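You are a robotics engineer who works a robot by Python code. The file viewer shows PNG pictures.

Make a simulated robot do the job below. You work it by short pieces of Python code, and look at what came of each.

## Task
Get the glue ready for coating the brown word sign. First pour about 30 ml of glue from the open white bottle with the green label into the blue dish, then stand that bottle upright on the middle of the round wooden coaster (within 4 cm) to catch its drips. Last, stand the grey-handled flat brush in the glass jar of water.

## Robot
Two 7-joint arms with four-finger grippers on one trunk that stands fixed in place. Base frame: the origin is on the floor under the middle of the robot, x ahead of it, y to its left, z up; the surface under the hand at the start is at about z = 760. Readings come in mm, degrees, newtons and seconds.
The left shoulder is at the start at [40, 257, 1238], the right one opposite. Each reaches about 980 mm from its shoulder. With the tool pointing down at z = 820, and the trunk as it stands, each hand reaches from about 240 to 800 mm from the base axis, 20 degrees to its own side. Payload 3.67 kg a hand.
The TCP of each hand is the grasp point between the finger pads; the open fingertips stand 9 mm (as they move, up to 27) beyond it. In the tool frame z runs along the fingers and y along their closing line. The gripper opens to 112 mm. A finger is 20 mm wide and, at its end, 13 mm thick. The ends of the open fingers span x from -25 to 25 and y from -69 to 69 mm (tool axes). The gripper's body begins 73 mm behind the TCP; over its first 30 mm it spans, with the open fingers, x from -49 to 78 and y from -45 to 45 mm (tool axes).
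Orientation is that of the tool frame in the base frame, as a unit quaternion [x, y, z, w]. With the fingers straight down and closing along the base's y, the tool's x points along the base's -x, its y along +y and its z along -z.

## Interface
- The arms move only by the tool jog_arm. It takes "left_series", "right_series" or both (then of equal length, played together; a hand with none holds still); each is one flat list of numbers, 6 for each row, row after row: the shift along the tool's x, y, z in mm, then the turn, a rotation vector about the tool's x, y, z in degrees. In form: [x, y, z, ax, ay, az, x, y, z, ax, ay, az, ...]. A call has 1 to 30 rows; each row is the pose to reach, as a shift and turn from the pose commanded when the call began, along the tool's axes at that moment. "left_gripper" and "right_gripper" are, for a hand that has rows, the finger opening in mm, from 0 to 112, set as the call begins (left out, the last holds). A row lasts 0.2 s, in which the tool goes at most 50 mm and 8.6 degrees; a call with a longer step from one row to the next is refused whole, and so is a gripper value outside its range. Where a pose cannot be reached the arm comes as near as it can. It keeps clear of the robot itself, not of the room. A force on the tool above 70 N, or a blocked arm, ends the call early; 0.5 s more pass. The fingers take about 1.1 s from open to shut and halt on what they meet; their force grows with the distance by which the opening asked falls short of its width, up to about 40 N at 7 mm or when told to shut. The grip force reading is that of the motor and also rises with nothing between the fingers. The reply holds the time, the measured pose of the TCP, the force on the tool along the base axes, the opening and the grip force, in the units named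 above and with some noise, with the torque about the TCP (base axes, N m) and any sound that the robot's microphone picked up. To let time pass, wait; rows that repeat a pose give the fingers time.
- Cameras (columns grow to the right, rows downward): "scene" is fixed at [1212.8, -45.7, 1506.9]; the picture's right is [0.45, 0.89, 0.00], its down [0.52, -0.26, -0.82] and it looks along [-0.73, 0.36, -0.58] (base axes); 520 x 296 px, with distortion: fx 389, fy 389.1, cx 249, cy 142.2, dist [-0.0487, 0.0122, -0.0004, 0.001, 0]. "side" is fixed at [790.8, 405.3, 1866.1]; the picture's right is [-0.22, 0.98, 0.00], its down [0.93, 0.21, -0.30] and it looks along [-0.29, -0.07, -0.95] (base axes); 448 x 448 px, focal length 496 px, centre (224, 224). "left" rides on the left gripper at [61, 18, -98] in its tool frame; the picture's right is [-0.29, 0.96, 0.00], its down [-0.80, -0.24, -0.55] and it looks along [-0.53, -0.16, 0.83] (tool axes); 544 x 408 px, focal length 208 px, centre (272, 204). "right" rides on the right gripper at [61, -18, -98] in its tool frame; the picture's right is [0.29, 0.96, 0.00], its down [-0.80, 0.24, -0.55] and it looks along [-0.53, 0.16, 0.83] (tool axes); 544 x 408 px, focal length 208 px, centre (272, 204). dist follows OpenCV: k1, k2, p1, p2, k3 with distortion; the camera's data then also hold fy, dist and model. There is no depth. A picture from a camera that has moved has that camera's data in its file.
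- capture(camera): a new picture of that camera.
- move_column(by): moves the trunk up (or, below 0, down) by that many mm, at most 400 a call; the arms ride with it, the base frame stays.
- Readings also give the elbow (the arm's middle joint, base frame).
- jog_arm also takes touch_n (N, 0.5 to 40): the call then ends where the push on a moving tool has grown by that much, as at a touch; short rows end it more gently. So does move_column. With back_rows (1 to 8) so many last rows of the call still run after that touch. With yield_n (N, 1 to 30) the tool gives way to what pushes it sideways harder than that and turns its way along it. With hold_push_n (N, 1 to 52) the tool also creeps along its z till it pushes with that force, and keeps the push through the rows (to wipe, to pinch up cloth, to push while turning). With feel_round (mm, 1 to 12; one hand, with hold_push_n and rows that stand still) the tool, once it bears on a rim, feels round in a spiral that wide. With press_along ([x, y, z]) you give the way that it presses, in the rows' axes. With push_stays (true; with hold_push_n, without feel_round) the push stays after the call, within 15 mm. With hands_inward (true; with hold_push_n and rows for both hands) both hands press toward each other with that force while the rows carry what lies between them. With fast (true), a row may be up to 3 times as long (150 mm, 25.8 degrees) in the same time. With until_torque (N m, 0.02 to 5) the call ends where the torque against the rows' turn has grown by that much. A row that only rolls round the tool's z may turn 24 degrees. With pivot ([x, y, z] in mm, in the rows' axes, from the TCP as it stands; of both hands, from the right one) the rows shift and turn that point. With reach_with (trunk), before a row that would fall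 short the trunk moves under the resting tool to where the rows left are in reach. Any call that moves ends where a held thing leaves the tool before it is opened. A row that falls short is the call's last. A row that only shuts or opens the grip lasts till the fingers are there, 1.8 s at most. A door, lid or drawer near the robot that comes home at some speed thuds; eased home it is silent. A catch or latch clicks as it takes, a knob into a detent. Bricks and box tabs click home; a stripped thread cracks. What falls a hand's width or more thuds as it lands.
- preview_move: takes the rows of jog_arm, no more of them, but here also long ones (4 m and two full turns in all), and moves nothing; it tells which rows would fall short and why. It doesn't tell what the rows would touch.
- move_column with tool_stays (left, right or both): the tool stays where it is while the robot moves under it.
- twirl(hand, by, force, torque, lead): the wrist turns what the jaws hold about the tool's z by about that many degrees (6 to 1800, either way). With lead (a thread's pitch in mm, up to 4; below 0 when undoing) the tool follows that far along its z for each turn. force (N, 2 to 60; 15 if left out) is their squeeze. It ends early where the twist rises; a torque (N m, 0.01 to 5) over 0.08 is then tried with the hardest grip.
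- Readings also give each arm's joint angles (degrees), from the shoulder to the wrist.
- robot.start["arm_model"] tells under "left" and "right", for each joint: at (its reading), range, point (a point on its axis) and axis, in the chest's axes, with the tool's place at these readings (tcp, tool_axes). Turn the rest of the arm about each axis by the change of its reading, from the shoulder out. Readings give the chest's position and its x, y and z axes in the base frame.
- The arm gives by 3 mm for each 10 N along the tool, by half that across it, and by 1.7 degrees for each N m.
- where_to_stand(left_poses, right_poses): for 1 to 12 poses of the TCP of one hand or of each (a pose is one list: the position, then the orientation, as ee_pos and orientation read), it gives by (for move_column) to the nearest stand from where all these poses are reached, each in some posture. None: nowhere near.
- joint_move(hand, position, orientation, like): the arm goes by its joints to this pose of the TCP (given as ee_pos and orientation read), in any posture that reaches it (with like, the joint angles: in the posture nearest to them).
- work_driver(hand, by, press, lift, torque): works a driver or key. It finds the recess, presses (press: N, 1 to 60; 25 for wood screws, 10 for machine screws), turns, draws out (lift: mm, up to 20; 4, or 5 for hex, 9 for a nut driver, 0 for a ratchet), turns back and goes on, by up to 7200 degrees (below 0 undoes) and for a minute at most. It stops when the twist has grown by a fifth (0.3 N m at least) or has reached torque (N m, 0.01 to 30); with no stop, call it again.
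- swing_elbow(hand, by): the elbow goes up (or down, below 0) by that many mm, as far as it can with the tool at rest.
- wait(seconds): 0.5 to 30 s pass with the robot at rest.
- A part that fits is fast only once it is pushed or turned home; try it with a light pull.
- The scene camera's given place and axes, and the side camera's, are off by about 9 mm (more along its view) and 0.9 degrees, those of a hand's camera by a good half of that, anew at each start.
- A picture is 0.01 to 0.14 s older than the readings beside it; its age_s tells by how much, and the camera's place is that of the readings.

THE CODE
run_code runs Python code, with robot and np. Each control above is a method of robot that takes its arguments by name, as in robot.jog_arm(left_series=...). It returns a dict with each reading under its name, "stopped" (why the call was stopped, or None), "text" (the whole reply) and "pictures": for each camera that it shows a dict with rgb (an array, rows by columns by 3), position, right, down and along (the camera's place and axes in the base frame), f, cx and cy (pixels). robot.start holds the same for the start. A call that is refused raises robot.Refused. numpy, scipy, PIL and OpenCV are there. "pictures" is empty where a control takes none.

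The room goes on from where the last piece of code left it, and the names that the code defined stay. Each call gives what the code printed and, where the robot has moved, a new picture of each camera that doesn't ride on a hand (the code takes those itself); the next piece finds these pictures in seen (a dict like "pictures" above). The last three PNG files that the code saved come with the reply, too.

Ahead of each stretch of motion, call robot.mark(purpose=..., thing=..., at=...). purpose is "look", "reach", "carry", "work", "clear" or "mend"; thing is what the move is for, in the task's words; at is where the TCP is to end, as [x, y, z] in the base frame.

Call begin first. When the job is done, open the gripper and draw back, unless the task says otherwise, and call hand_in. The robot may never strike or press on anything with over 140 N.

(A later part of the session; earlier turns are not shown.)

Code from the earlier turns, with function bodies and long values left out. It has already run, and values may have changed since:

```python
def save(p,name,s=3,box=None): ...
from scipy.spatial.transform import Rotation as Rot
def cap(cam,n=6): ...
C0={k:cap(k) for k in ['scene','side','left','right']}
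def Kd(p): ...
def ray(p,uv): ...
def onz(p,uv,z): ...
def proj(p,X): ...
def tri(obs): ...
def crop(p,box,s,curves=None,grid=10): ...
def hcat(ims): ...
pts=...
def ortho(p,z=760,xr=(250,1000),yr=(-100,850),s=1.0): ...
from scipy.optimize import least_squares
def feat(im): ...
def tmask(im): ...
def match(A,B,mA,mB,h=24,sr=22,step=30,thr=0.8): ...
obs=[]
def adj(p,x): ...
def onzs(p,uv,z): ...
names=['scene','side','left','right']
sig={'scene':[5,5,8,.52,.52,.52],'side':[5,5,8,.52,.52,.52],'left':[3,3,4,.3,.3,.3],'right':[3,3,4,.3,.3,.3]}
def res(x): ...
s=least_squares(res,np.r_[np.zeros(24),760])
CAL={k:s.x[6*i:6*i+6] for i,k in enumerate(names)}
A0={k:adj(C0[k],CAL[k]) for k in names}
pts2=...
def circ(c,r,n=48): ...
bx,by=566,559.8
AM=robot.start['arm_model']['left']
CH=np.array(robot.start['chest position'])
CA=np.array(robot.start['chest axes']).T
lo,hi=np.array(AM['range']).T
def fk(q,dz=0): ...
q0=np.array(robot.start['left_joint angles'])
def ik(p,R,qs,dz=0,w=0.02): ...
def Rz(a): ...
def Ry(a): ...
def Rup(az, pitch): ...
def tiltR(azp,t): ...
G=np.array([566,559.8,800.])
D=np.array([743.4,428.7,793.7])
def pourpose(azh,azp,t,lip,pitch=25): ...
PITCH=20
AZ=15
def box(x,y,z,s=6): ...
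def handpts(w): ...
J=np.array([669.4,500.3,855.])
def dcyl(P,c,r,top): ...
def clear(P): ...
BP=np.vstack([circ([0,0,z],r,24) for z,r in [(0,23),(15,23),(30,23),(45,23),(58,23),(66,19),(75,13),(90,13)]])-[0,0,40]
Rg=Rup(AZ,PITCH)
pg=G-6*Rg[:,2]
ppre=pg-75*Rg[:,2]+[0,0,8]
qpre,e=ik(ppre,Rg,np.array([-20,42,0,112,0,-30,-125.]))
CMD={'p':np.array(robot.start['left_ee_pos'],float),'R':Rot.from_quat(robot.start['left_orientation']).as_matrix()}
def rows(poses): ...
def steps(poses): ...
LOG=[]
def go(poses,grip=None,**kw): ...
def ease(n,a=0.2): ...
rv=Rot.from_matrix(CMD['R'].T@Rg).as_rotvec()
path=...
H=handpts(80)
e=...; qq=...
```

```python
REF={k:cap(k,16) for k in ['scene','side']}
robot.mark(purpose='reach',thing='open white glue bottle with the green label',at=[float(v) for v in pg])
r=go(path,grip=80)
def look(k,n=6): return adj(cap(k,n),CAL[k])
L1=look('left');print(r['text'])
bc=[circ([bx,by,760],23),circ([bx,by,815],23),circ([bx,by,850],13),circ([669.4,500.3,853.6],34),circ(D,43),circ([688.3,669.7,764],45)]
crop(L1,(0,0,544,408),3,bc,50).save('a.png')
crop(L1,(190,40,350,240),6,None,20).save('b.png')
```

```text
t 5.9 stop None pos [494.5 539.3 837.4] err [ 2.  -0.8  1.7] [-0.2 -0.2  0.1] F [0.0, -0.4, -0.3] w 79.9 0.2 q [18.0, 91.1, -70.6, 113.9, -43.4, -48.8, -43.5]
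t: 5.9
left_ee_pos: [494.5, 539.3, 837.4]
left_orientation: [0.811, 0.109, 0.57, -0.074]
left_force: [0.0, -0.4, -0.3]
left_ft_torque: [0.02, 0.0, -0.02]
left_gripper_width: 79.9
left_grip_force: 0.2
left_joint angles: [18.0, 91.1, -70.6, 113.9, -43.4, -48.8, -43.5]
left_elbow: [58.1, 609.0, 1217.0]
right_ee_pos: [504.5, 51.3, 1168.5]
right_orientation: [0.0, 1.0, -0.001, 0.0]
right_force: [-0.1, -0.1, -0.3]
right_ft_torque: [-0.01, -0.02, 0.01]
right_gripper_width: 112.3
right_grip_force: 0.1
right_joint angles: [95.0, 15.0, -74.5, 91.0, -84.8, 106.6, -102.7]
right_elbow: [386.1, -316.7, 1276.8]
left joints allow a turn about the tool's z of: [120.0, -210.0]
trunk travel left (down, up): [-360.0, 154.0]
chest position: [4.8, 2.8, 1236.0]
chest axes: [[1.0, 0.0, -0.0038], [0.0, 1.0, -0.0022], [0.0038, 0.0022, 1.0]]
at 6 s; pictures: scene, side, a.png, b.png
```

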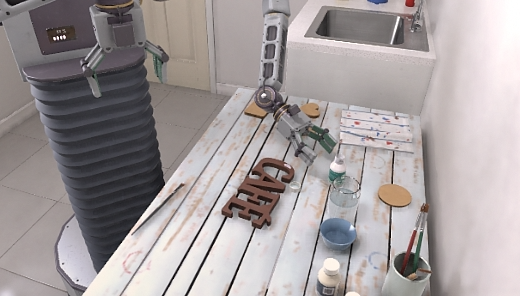

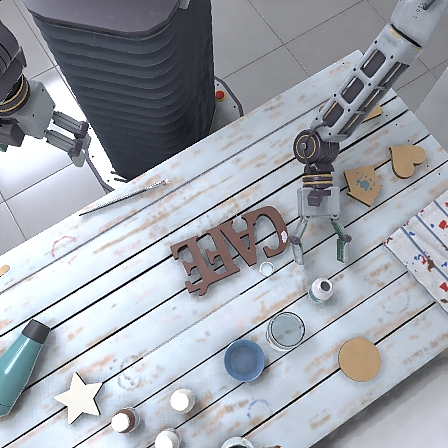

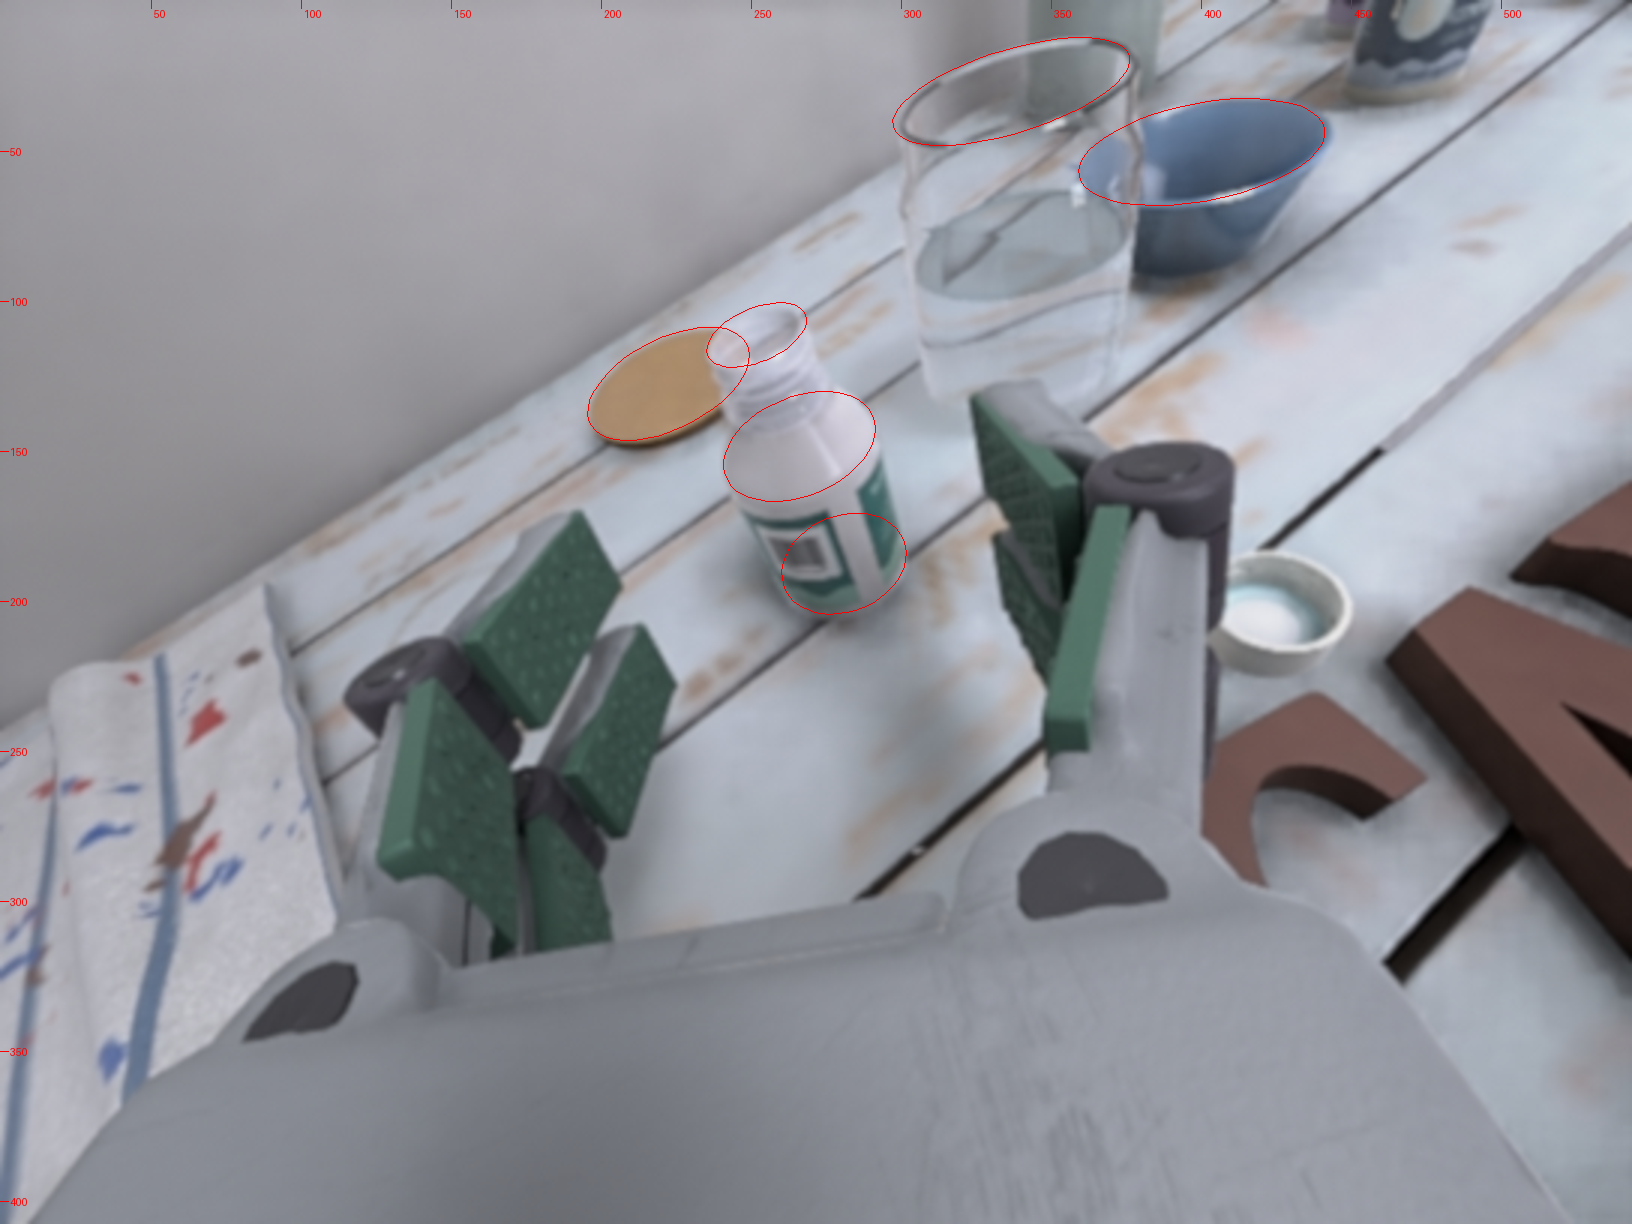

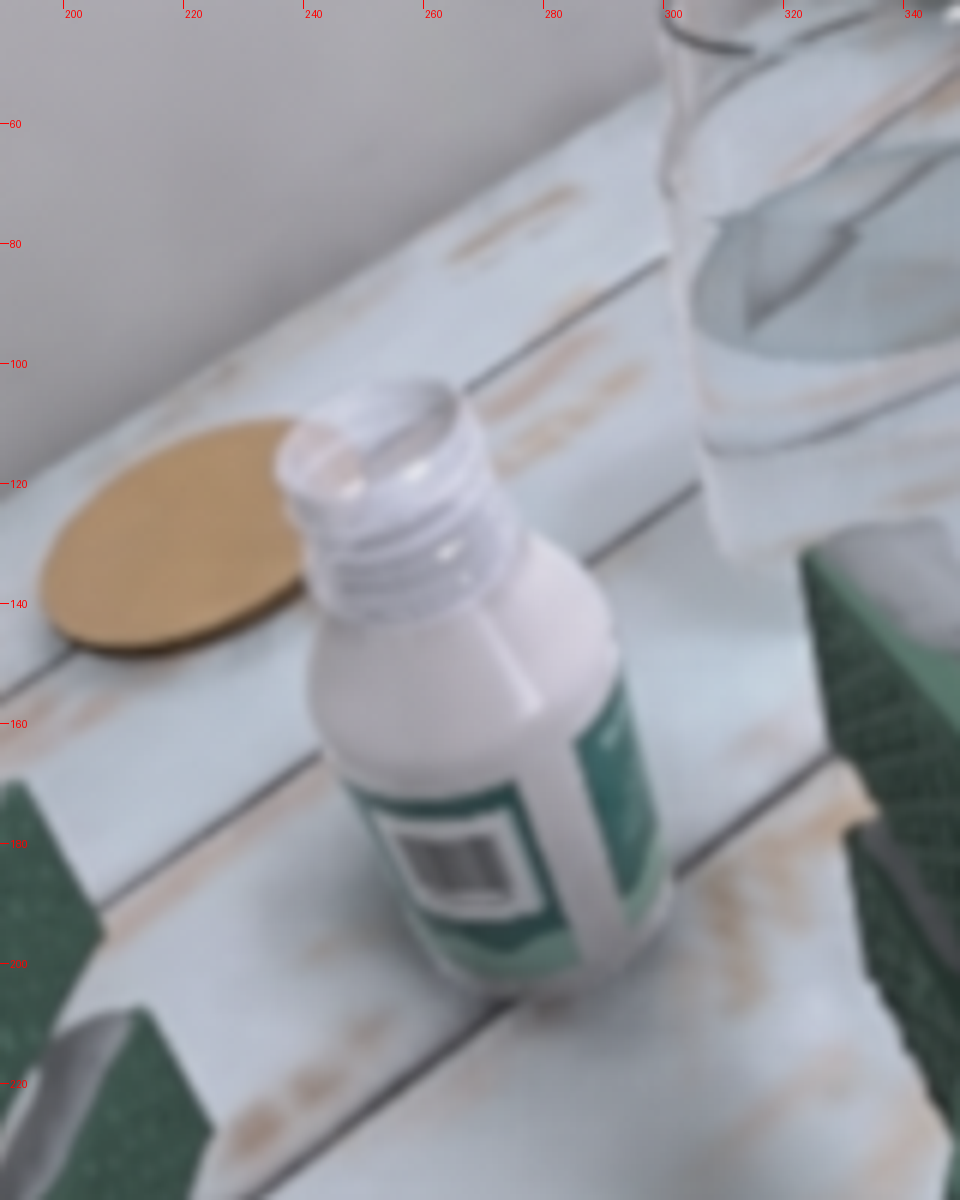

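```python
G=np.array([566,559.6,799.]);pg=G-7*Rg[:,2]-[1,0,1]
p0=CMD['p'].copy()
path=[(p0+(pg-p0)*s_,Rg) for s_ in ease(8,.35)]
r=go(path,grip=70)
L2=look('left')
crop(L2,(0,0,544,408),2.5,bc,50).save('a.png')
S2=look('scene');crop(S2,(270,110,400,220),8).save('b.png')
```

```text
t 8.2 stop None pos [557.5 557.6 801.7] err [-1.1 -0.3  1.3] [-0.3 -0.1  0.1] F [0.3, 0.0, 0.1] w 70.1 0.1 q [20.9, 80.6, -67.5, 99.9, -42.9, -41.2, -46.6]
at 8 s; pictures: scene, side, a.png, b.png
```

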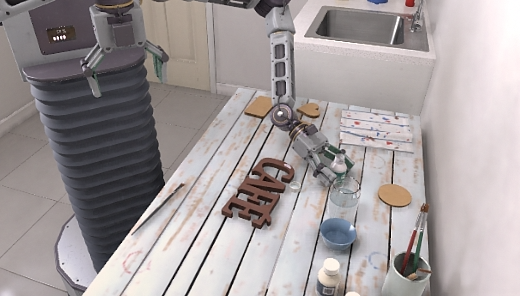

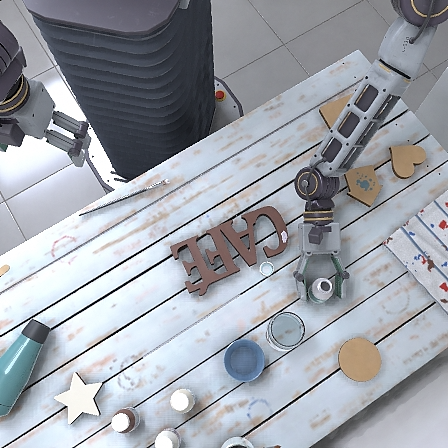

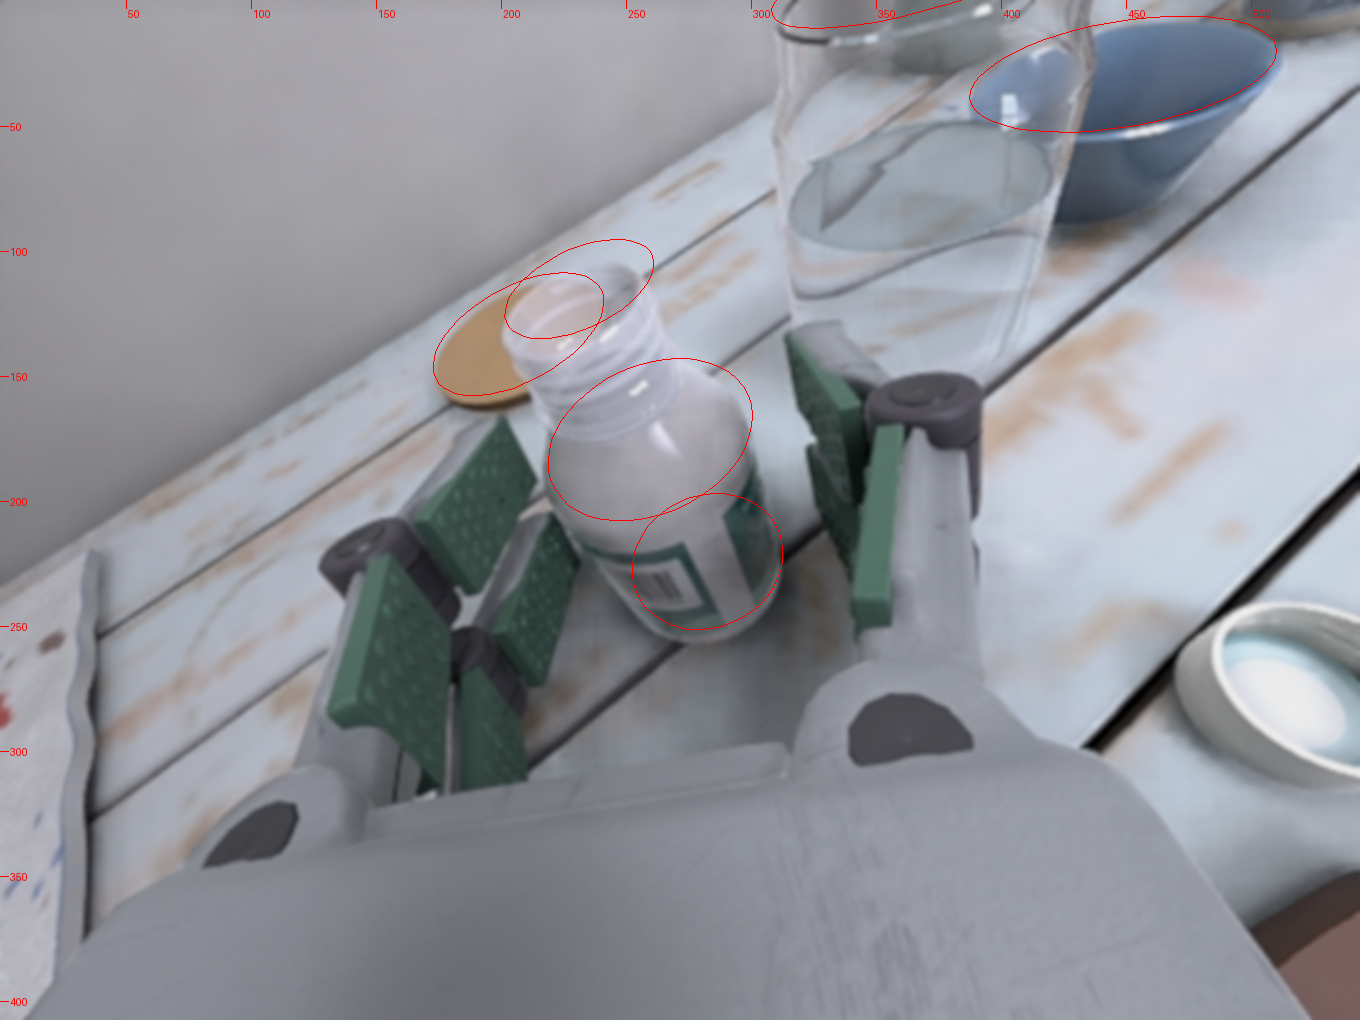

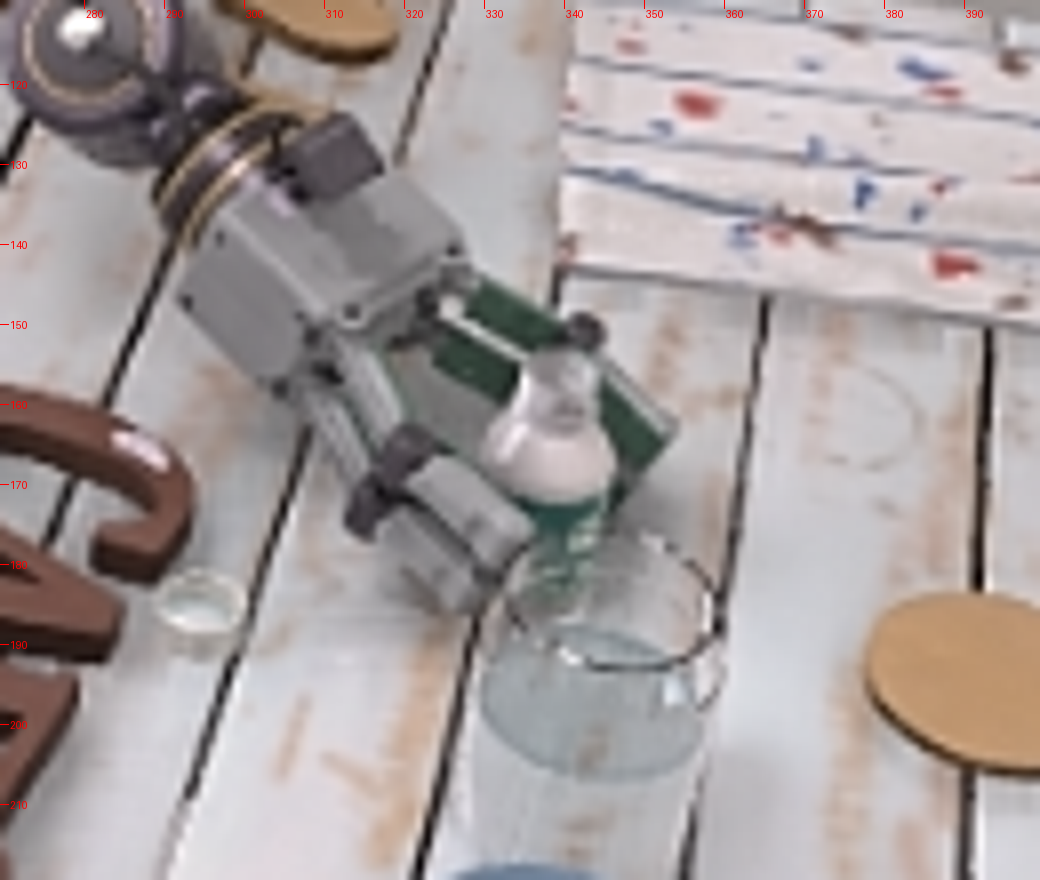

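```python
r=go([(pg,Rg)]*4,grip=40)
print(r['text'])
L3=look('left')
crop(L3,(160,80,380,280),6,None,20).save('a.png')
Tg=(np.array(r['left_ee_pos']),Rot.from_quat(r['left_orientation']).as_matrix())
print(L2['position'],L3['position'],Tg[0]+Tg[1]@[61,18,-98])
```

```text
t 9.6 stop None pos [557.8 557.7 800.8] err [-0.8 -0.2  0.4] [ 0.1 -0.2  0.2] F [-1.6, -0.8, 1.0] w 45.3 23.4 q [20.9, 80.5, -67.5, 99.8, -43.0, -41.2, -46.7]
t: 9.6
left_ee_pos: [557.8, 557.7, 800.8]
left_orientation: [0.811, 0.108, 0.57, -0.076]
left_force: [-1.6, -0.8, 1.0]
left_mean force: [-0.26, 0.47, 0.56]
left_ft_torque: [-0.06, 0.0, 0.0]
left_gripper_width: 45.3
left_grip_force: 23.4
left_joint angles: [20.9, 80.5, -67.5, 99.8, -43.0, -41.2, -46.7]
left_elbow: [83.5, 599.1, 1160.7]
right_ee_pos: [504.4, 51.3, 1168.5]
right_orientation: [0.0, 1.0, -0.001, 0.0]
right_force: [0.9, 0.6, 0.3]
right_mean force: [-0.09, -0.01, 0.16]
right_ft_torque: [0.02, 0.0, 0.0]
right_gripper_width: 112.3
right_grip_force: 0.0
right_joint angles: [95.0, 15.0, -74.5, 91.0, -84.8, 106.6, -102.6]
right_elbow: [383.1, -317.8, 1276.8]
left joints allow a turn about the tool's z of: [130.0, -360.0]
trunk travel left (down, up): [-360.0, 154.0]
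chest position: [4.9, 2.7, 1236.0]
chest axes: [[1.0, 0.0, -0.0039], [0.0, 1.0, -0.0021], [0.0039, 0.0021, 1.0]]
[492.8 518.4 891.7] [494.  518.4 893.6] [493.5 521.6 891.4]
at 10 s; pictures: scene, side, a.png
```

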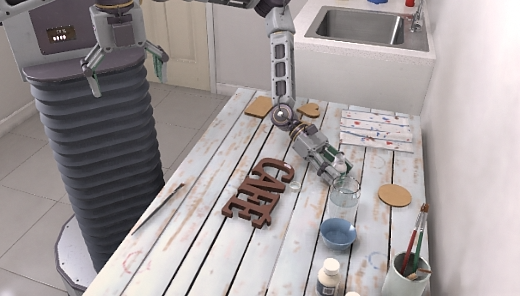

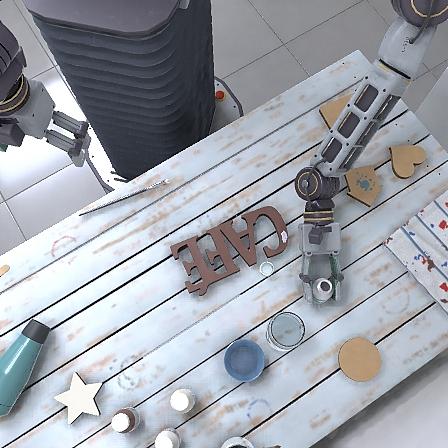

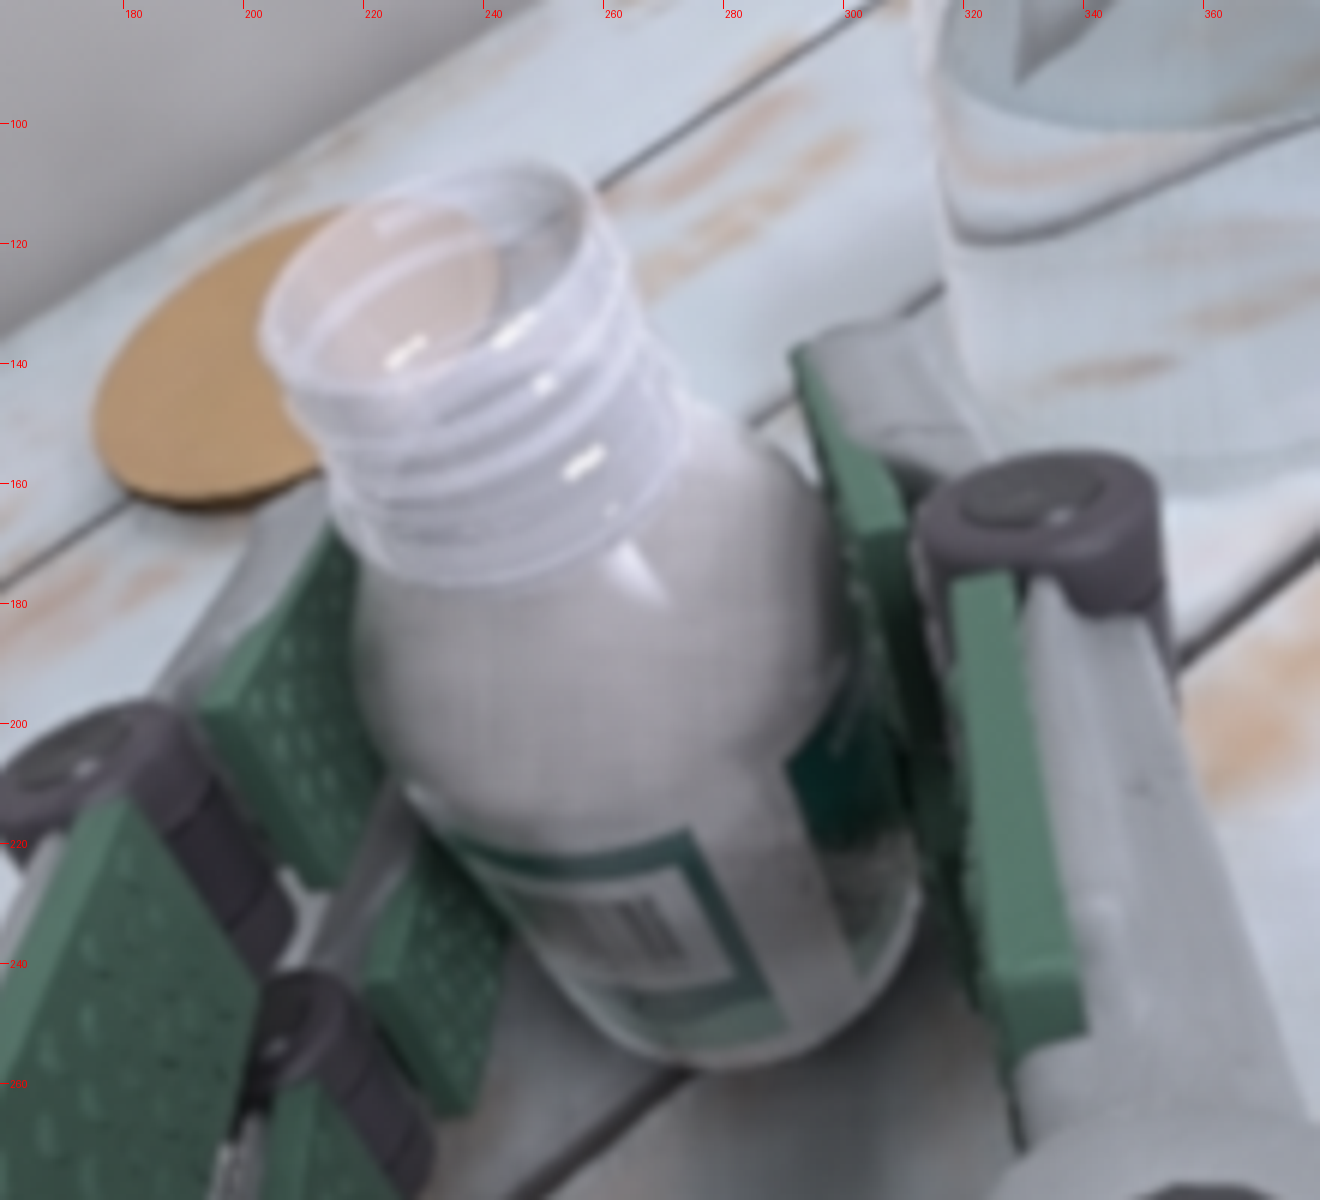

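```python
g=np.mgrid[-23:23:.5,-23:23:.5,1:88:.5].reshape(3,-1).T
rr=np.interp(g[:,2],[0,55,72,88],[22,22,11,11]);g=g[np.hypot(g[:,0],g[:,1])<rr]
def Vret(t):
    t=np.radians(t);return ((g[:,2]-88)*np.cos(t)-(g[:,0]-11)*np.sin(t)<0).sum()*.125/1000
print([(t,round(Vret(t))) for t in range(0,111,5)])
AZH,AZP=42,62
cb=Rg.T@(np.array([566,559.8,800.])-pg)  # bottle axis point 40 mm over its foot, in tool axes
print(cb)
def pour(t,back=10,dz=0):
    lz=np.interp(t,[0,30,45,60,75,90,105],[910,878,860,846,838,834,836])+dz
    T=tiltR(AZP,t);lip=np.r_[D[:2],lz]-back*Rz(AZP)[:,0];c=lip-T@Rz(AZP)@[12,0,48.];R=T@Rup(AZH,PITCH)
    return c-R@cb,R
BT=cb+BP@Rg   # bottle points in tool axes
from scipy.interpolate import CubicSpline,PchipInterpolator
pe,Re=pour(45)
W=np.array([pg,pg+[0,-2,30],[565,515,872],[610,425,880],[675,385,862],pe])
u=np.r_[0,np.cumsum(np.linalg.norm(np.diff(W,axis=0),axis=1))];u/=u[-1]
sp=PchipInterpolator(u,W)
def sm(x):x=np.clip(x,0,1);return x*x*(3-2*x)
N=24;path=[]
for i,s_ in enumerate(ease(N,.3)):
    tt=(i+1)/N
    path.append((sp(s_),tiltR(AZP,45*sm((tt-.55)/.45))@Rup(AZ+(AZH-AZ)*sm((s_-.1)/.7),PITCH)))
print(steps(path),pe)
H=handpts(46)
for p,R in path: print(p,clear(p+H@R.T),clear(p+BT@R.T))
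print(robot.preview_move(left_series=rows(path+[pour(t) for t in (60,75,85,95,100,105)]))['text'])
```

```text
[(0, 103), (5, 103), (10, 103), (15, 102), (20, 102), (25, 102), (30, 101), (35, 101), (40, 100), (45, 99), (50, 97), (55, 93), (60, 89), (65, 82), (70, 72), (75, 59), (80, 44), (85, 31), (90, 19), (95, 7), (100, 2), (105, 0), (110, 0)]
[2.2 0.1 7.3]
(np.float64(20.363717761827708), np.float64(6.2299954275262905)) [714.2 379.5 839.9]
[558.6 557.9 801.8] [ 35.  133.  294.2   9.1 199.6] [ 56.3 153.7 316.8   1.4 218.5]
[558.6 557.8 806. ] [ 34.9 133.7 294.2  13.3 199.6] [ 56.3 153.6 316.8   5.6 218.6]
[558.6 557.5 812.9] [ 34.8 135.  294.   20.2 199.9] [ 56.1 153.5 316.6  12.5 218.8]
[558.6 556.9 822. ] [ 34.5 136.7 293.6  29.2 200.4] [ 55.8 153.1 316.2  21.6 219.3]
[558.7 555.5 832.4] [ 34.  138.4 292.7  39.6 201.3] [ 55.2 152.3 315.3  32.  220.2]
[559.3 549.6 845.2] [ 31.4 137.8 288.6  52.4 205.3] [ 51.9 148.6 311.1  44.8 224.1]
[561.1 536.9 859.5] [ 30.3 133.6 279.8  66.7 213.6] [ 45.3 141.9 302.   59.1 232.1]
[563.9 520.4 870.3] [ 29.9 127.2 268.9  77.6 224.3] [ 37.8 133.9 290.4  69.9 242.1]
[567.6 505.1 873.7] [ 29.1 119.6 258.   81.  233.9] [ 32.1 125.4 279.   73.4 250.8]
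[573.6 487.8 876. ] [ 29.1 110.  244.4  83.3 243.5] [ 26.4 114.8 265.   75.7 259.1]
[581.6 469.4 877.8] [ 29.9 100.  229.   85.1 252.7] [ 22.7 103.4 249.2  77.4 266.7]
[591.2 451.5 879.1] [ 33.3  90.6 213.   86.4 260.9] [ 21.6  92.2 232.7  78.7 273.2]
[601.6 435.3 879.8] [ 31.1  82.4 197.4  87.1 267.1] [ 23.6  82.2 216.6  79.4 277.8]
[612.7 422.2 879.9] [ 30.6  75.5 182.6  86.8 270.5] [ 26.6  73.  201.5  79.2 279.7]
[626.2 410.2 877.8] [ 28.2  67.8 165.6  83.4 270.8] [ 31.7  62.2 184.8  75.7 278.5]
[642.1 399.2 873.5] [ 25.6  60.  146.2  77.3 268.2] [ 37.3  50.2 166.2  69.5 274.6]
[659.  390.3 867.9] [ 24.   52.3 126.3  69.7 263. ] [ 43.   38.1 147.4  61.8 268.4]
[673.9 385.2 862.4] [ 23.8  46.1 109.7  62.3 256.4] [ 46.5  28.5 131.3  54.5 260.6]
[686.1 382.7 857. ] [ 28.2  38.   97.2  55.3 250.4] [ 48.3  21.9 118.8  47.7 250.2]
[696.1 380.9 851.4] [ 30.4  29.7  87.3  48.7 245.7] [ 51.9  18.5 108.5  41.3 241.1]
[704.  380.  846.5] [ 29.   22.9  79.9  43.3 242.2] [ 55.   16.  100.9  36.2 233.6]
[709.7 379.6 842.9] [ 29.5  17.4  74.   39.5 239.9] [ 57.   12.9  95.7  32.6 228.1]
[713.1 379.5 840.6] [ 30.1  13.9  70.2  37.3 238.2] [ 57.4  11.6  92.6  30.7 224.7]
[714.2 379.5 839.9] [ 30.3  12.7  68.9  36.6 235.5] [ 57.6  11.4  91.6  30.  223.5]
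every row is in reach
at 10 s; pictures: scene, side
```

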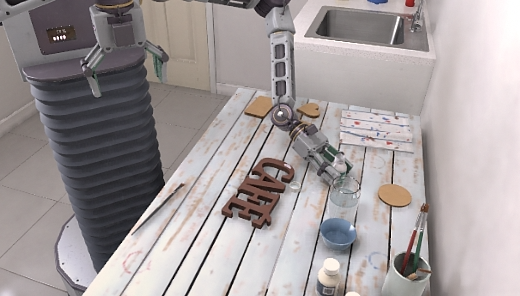

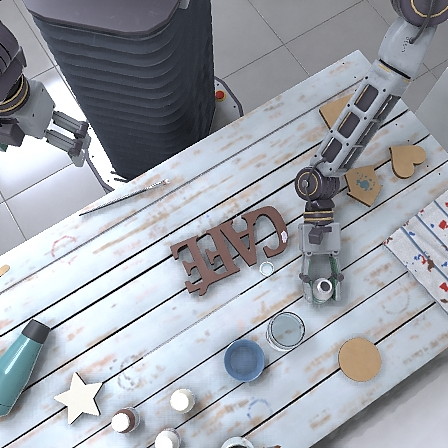

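```python
pe,Re=pour(40);W[-1]=pe;W[3]=[606,422,882];W[4]=[672,385,866]
sp=PchipInterpolator(u,W);path=[]
for i,s_ in enumerate(ease(N,.3)):
    tt=(i+1)/N
    path.append((sp(s_),tiltR(AZP,40*sm((tt-.55)/.45))@Rup(AZ+(AZH-AZ)*sm((s_-.1)/.7),PITCH)))
robot.mark(purpose='carry',thing='glue bottle to the blue dish',at=[float(v) for v in pe])
r=go(path);TILT=40
L4=look('left');S4=look('scene');D4=look('side')
crop(L4,(0,0,544,408),3,[circ(D,43),circ(np.r_[D[:2],764],29),circ([669.4,500.3,853.6],34)],50).save('a.png')
hcat([crop(S4,(280,150,400,270),7),crop(D4,(180,280,310,410),6)]).save('b.png')
```

```text
t 14.7 stop None pos [715.2 380.7 844.4] err [ 0.1 -0.5  2.6] [ 0.  -0.   0.2] F [0.2, 0.4, -0.9] w 45.3 23.9 q [43.4, 45.6, -51.5, 84.6, 29.8, -70.2, -95.5]
at 15 s; pictures: scene, side, a.png, b.png
```

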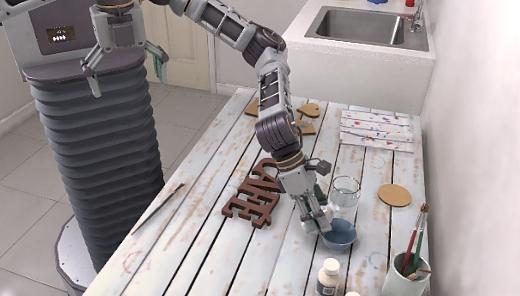

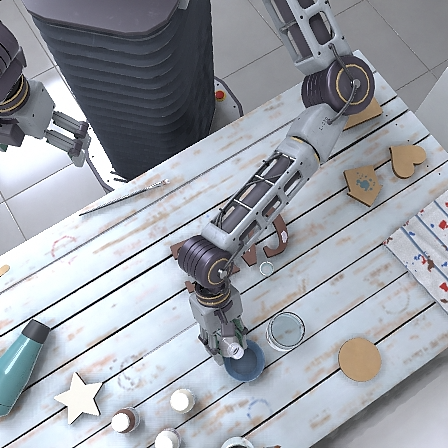

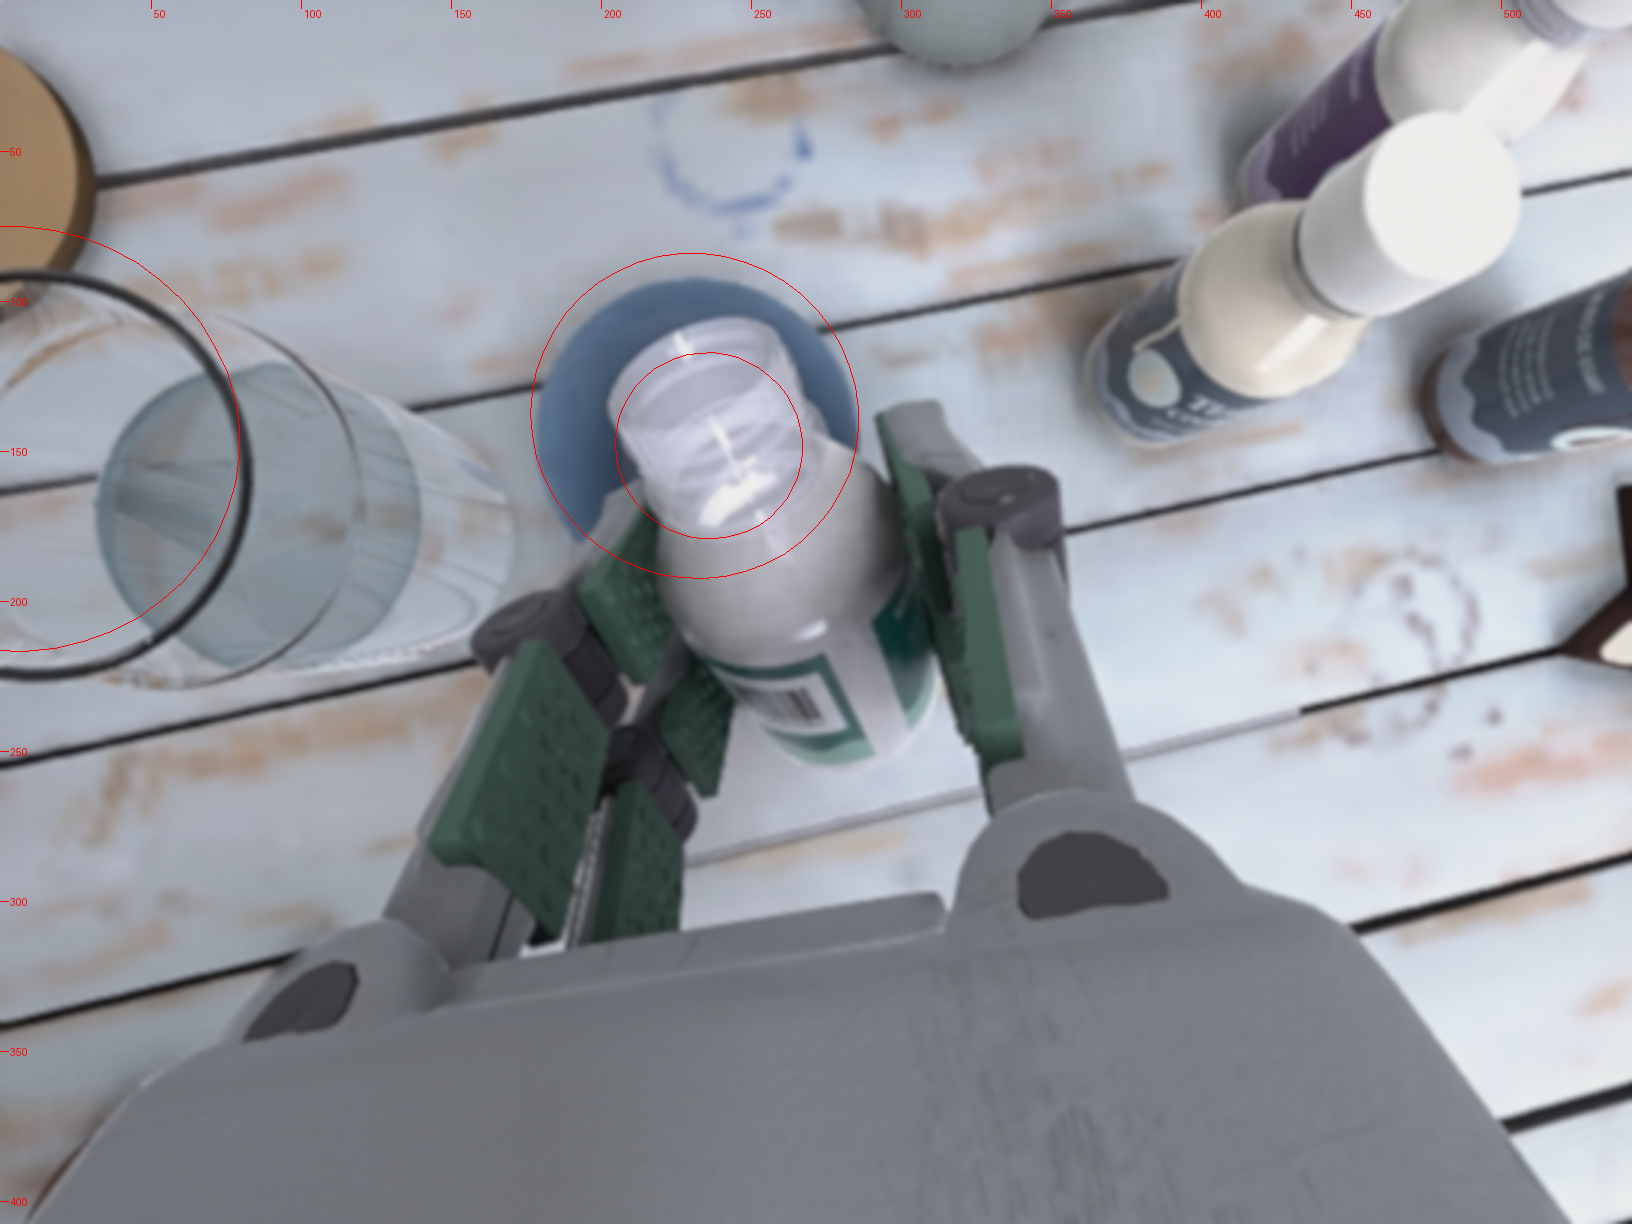

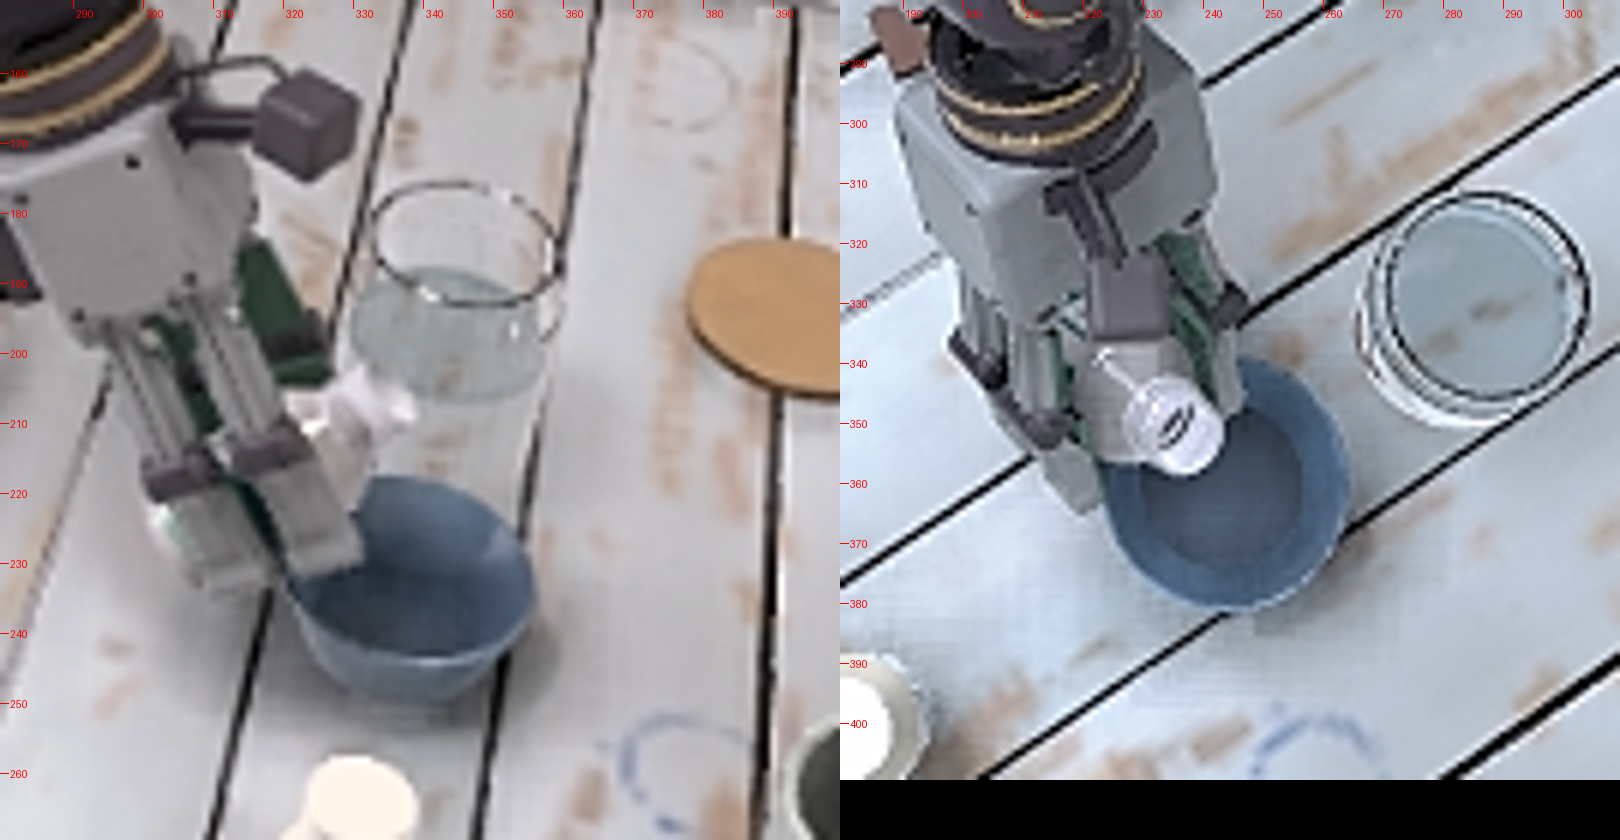

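```python
def unadj(p,x):
    q=dict(p);M2=np.array([p['right'],p['down'],p['along']]).T
    M=M2@Rot.from_rotvec(np.radians(x[3:6])).as_matrix().T
    q['position']=np.array(p['position'])-M@x[:3];q['right'],q['down'],q['along']=M.T
    q['cx']=p['cx']+.5;q['cy']=p['cy']+.5
    return q
RAW={n:unadj(p,CAL['left']) for n,p in [('L1',L1),('L2',L2),('L3',L3),('L4',L4)]}
RAWS4=unadj(S4,CAL['scene']);RAWD4=unadj(D4,CAL['side'])
Os=ortho(A0['side']);Ms=tmask(Os)
for n,p in [('L1',L1),('L2',L2),('L3',L3),('L4',L4)]:
    Ok=ortho(p);m=match(Os,Ok,Ms,tmask(Ok),h=20,sr=14,step=16,thr=.85);print(n,len(m))
    for a,b in m.items():
        obs.append((n,proj(A0['side'],[250+a[0],-100+a[1],760])[0],proj(p,[250+b[0],-100+b[1],760])[0]))
RAW['left']=C0['left'];hn=list(RAW)
OB={k:(np.array([o[1] for o in obs if o[0]==k]),np.array([o[2] for o in obs if o[0]==k])) for k in ['scene','right']+hn}
def cams(x):
    c={k:adj(C0[k],x[6*i:6*i+6]) for i,k in enumerate(names)}
    for j,n in enumerate(hn): c[n]=adj(RAW[n],x[12:18]+x[25+6*j:31+6*j])
    return c
def res(x):
    c=cams(x);z=x[24];r=[]
    for k,(a,b) in OB.items():
        if len(a)==0: continue
        e=(proj(c[k],onzs(c['side'],a,z))-b).ravel()/(1.2 if k[0]=='L' else 0.4)
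        r+=list(np.sign(e)*np.sqrt(2*(np.sqrt(1+e*e)-1)))
    for i,k in enumerate(names): r+=list(x[6*i:6*i+6]/sig[k])
    r.append((z-760)/5)
    r+=list((x[25:].reshape(-1,6)/[.8,.8,.8,.15,.15,.15]).ravel())
    return np.array(r)
s2=least_squares(res,np.r_[s.x,np.zeros(6*len(hn))]);np.set_printoptions(precision=2)
print(s2.x[:24].reshape(4,6),s2.x[24],s2.x[25:].reshape(-1,6),np.std(s2.fun))
CAL={k:s2.x[6*i:6*i+6] for i,k in enumerate(names)};A1=cams(s2.x);ZT=s2.x[24]
for k,o in {**pts,**pts2}.items(): print(k,tri([(A1[c],uv) for c,uv in o.items()]))
```

```text
L1 39
L2 35
L3 52
L4 49
[[-2.42  0.51  9.71 -0.1   0.21  0.08]
 [-2.77 -3.21  7.8  -0.09 -0.27  0.29]
 [ 3.02 -1.88 -3.45 -0.15 -0.14 -0.13]
 [-2.54 -2.14 -6.61  0.08  0.38 -0.22]] 760.5916370833966 [[-0.15  0.48  1.17 -0.09  0.   -0.06]
 [ 0.24 -0.63 -0.35  0.03 -0.02 -0.03]
 [ 0.18  0.57  0.41 -0.03  0.01  0.  ]
 [-0.   -0.29 -1.5   0.04  0.02  0.  ]
 [-0.05 -0.27  0.13  0.   -0.05  0.06]] 0.48894635364668243
mouth (array([562.72, 559.49, 849.63]), [array([0., 0.]), array([ 0.2, -0.5]), array([0.4, 1.2]), array([-0.1, -0.9])])
cap (array([536.09, 437.27, 775.29]), [array([ 0.2, -0. ]), array([-0.2, -0.2]), array([-0.1, -0.2]), array([-0.1,  0.2])])
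jar (array([665.98, 500.  , 854.  ]), [array([-0.3,  0.2]), array([ 0.4, -0.1]), array([-0. ,  0.2])])
dish (array([739.97, 428.36, 793.91]), [array([-0.1,  0.3]), array([ 0.3, -0.5]), array([0.1, 0.3])])
coaster (array([684.74, 669.59, 763.96]), [array([-0.2, -0. ]), array([ 0.4, -0.2]), array([-0.3,  0.2])])
tail (array([502.65, -13.23, 765.02]), [array([-0., -0.]), array([-0.1, -0. ]), array([-0. , -0.1]), array([0.1, 0.1])])
tip (array([373.51, 170.6 , 764.59]), [array([-0.2,  0.3]), array([ 0.1, -0.2]), array([-0.2, -0. ]), array([0.4, 0.3])])
ferr (array([407.25, 122.82, 768.68]), [array([-0. , -0.3]), array([-0.1, -0. ]), array([-0. , -0.6]), array([-0.7,  0.9])])
bris (array([382.49, 155.9 , 763.01]), [array([0., 0.]), array([0., 0.]), array([ 0. , -0.1])])
at 15 s; pictures: none, as the robot has not moved
```

```python
D=np.array([740,428.4,794.]);J=np.array([666,500,854.]);CO=np.array([684.7,669.6,764.])
RS=adj(REF['scene'],CAL['scene']);RD=adj(REF['side'],CAL['side'])
S4=adj(RAWS4,CAL['scene']);D4=adj(RAWD4,CAL['side'])
def enh(p,lo_,hi_):
    q=dict(p);q['rgb']=(p['rgb']-lo_)*255/(hi_-lo_);return q
cur=[circ(D,42),circ(np.r_[D[:2],764.5],29.5)]
bs=(314,212,362,254);bd=(219,335,268,385)
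a=hcat([crop(enh(RS,50,180),bs,16),crop(enh(RS,50,180),bs,16,cur)]);a.save('a.png')
a=hcat([crop(enh(RD,60,190),bd,16),crop(enh(RD,60,190),bd,16,cur)]);a.save('b.png')
b=[562.7,559.5]
crop(A1['L3'],(160,80,380,280),5,[circ(b+[849],12.3),circ(b+[832],13),circ(b+[815],23),circ(b+[762],23)],20).save('c.png')
from scipy.ndimage import map_coordinates
def samp(p,X):
    uv=proj(p,X);return np.stack([map_coordinates(p['rgb'][...,c],[uv[:,1],uv[:,0]],order=1) for c in range(3)],-1)
for r_ in np.arange(24,36,1.): print(r_,samp(RD,circ(np.r_[D[:2],764.5],r_)).mean(0))
for r_ in np.arange(37,47,1.): print(r_,samp(RD,circ(D,r_)).mean(0))
```

```text
24.0 [ 85.82 105.09 130.6 ]
25.0 [ 84.76 104.14 129.69]
26.0 [ 84.07 103.78 129.62]
27.0 [ 83.75 104.03 130.42]
28.0 [ 82.52 103.66 130.95]
29.0 [ 80.9  103.03 131.41]
30.0 [ 80.65 103.8  133.36]
31.0 [ 81.51 105.61 136.26]
32.0 [ 83.03 107.92 139.45]
33.0 [ 84.67 110.19 142.39]
34.0 [ 86.23 112.22 144.92]
35.0 [ 87.26 113.63 146.74]
37.0 [ 90.08 117.43 151.49]
38.0 [ 90.96 118.31 152.28]
39.0 [ 93.31 120.25 153.64]
40.0 [100.61 126.41 158.28]
41.0 [114.13 137.98 167.23]
42.0 [129.6  150.25 175.58]
43.0 [136.2  153.25 174.33]
44.0 [131.78 145.51 162.67]
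45.0 [128.67 139.53 153.42]
46.0 [135.18 144.01 155.57]
at 15 s; pictures: a.png, b.png, c.png
```

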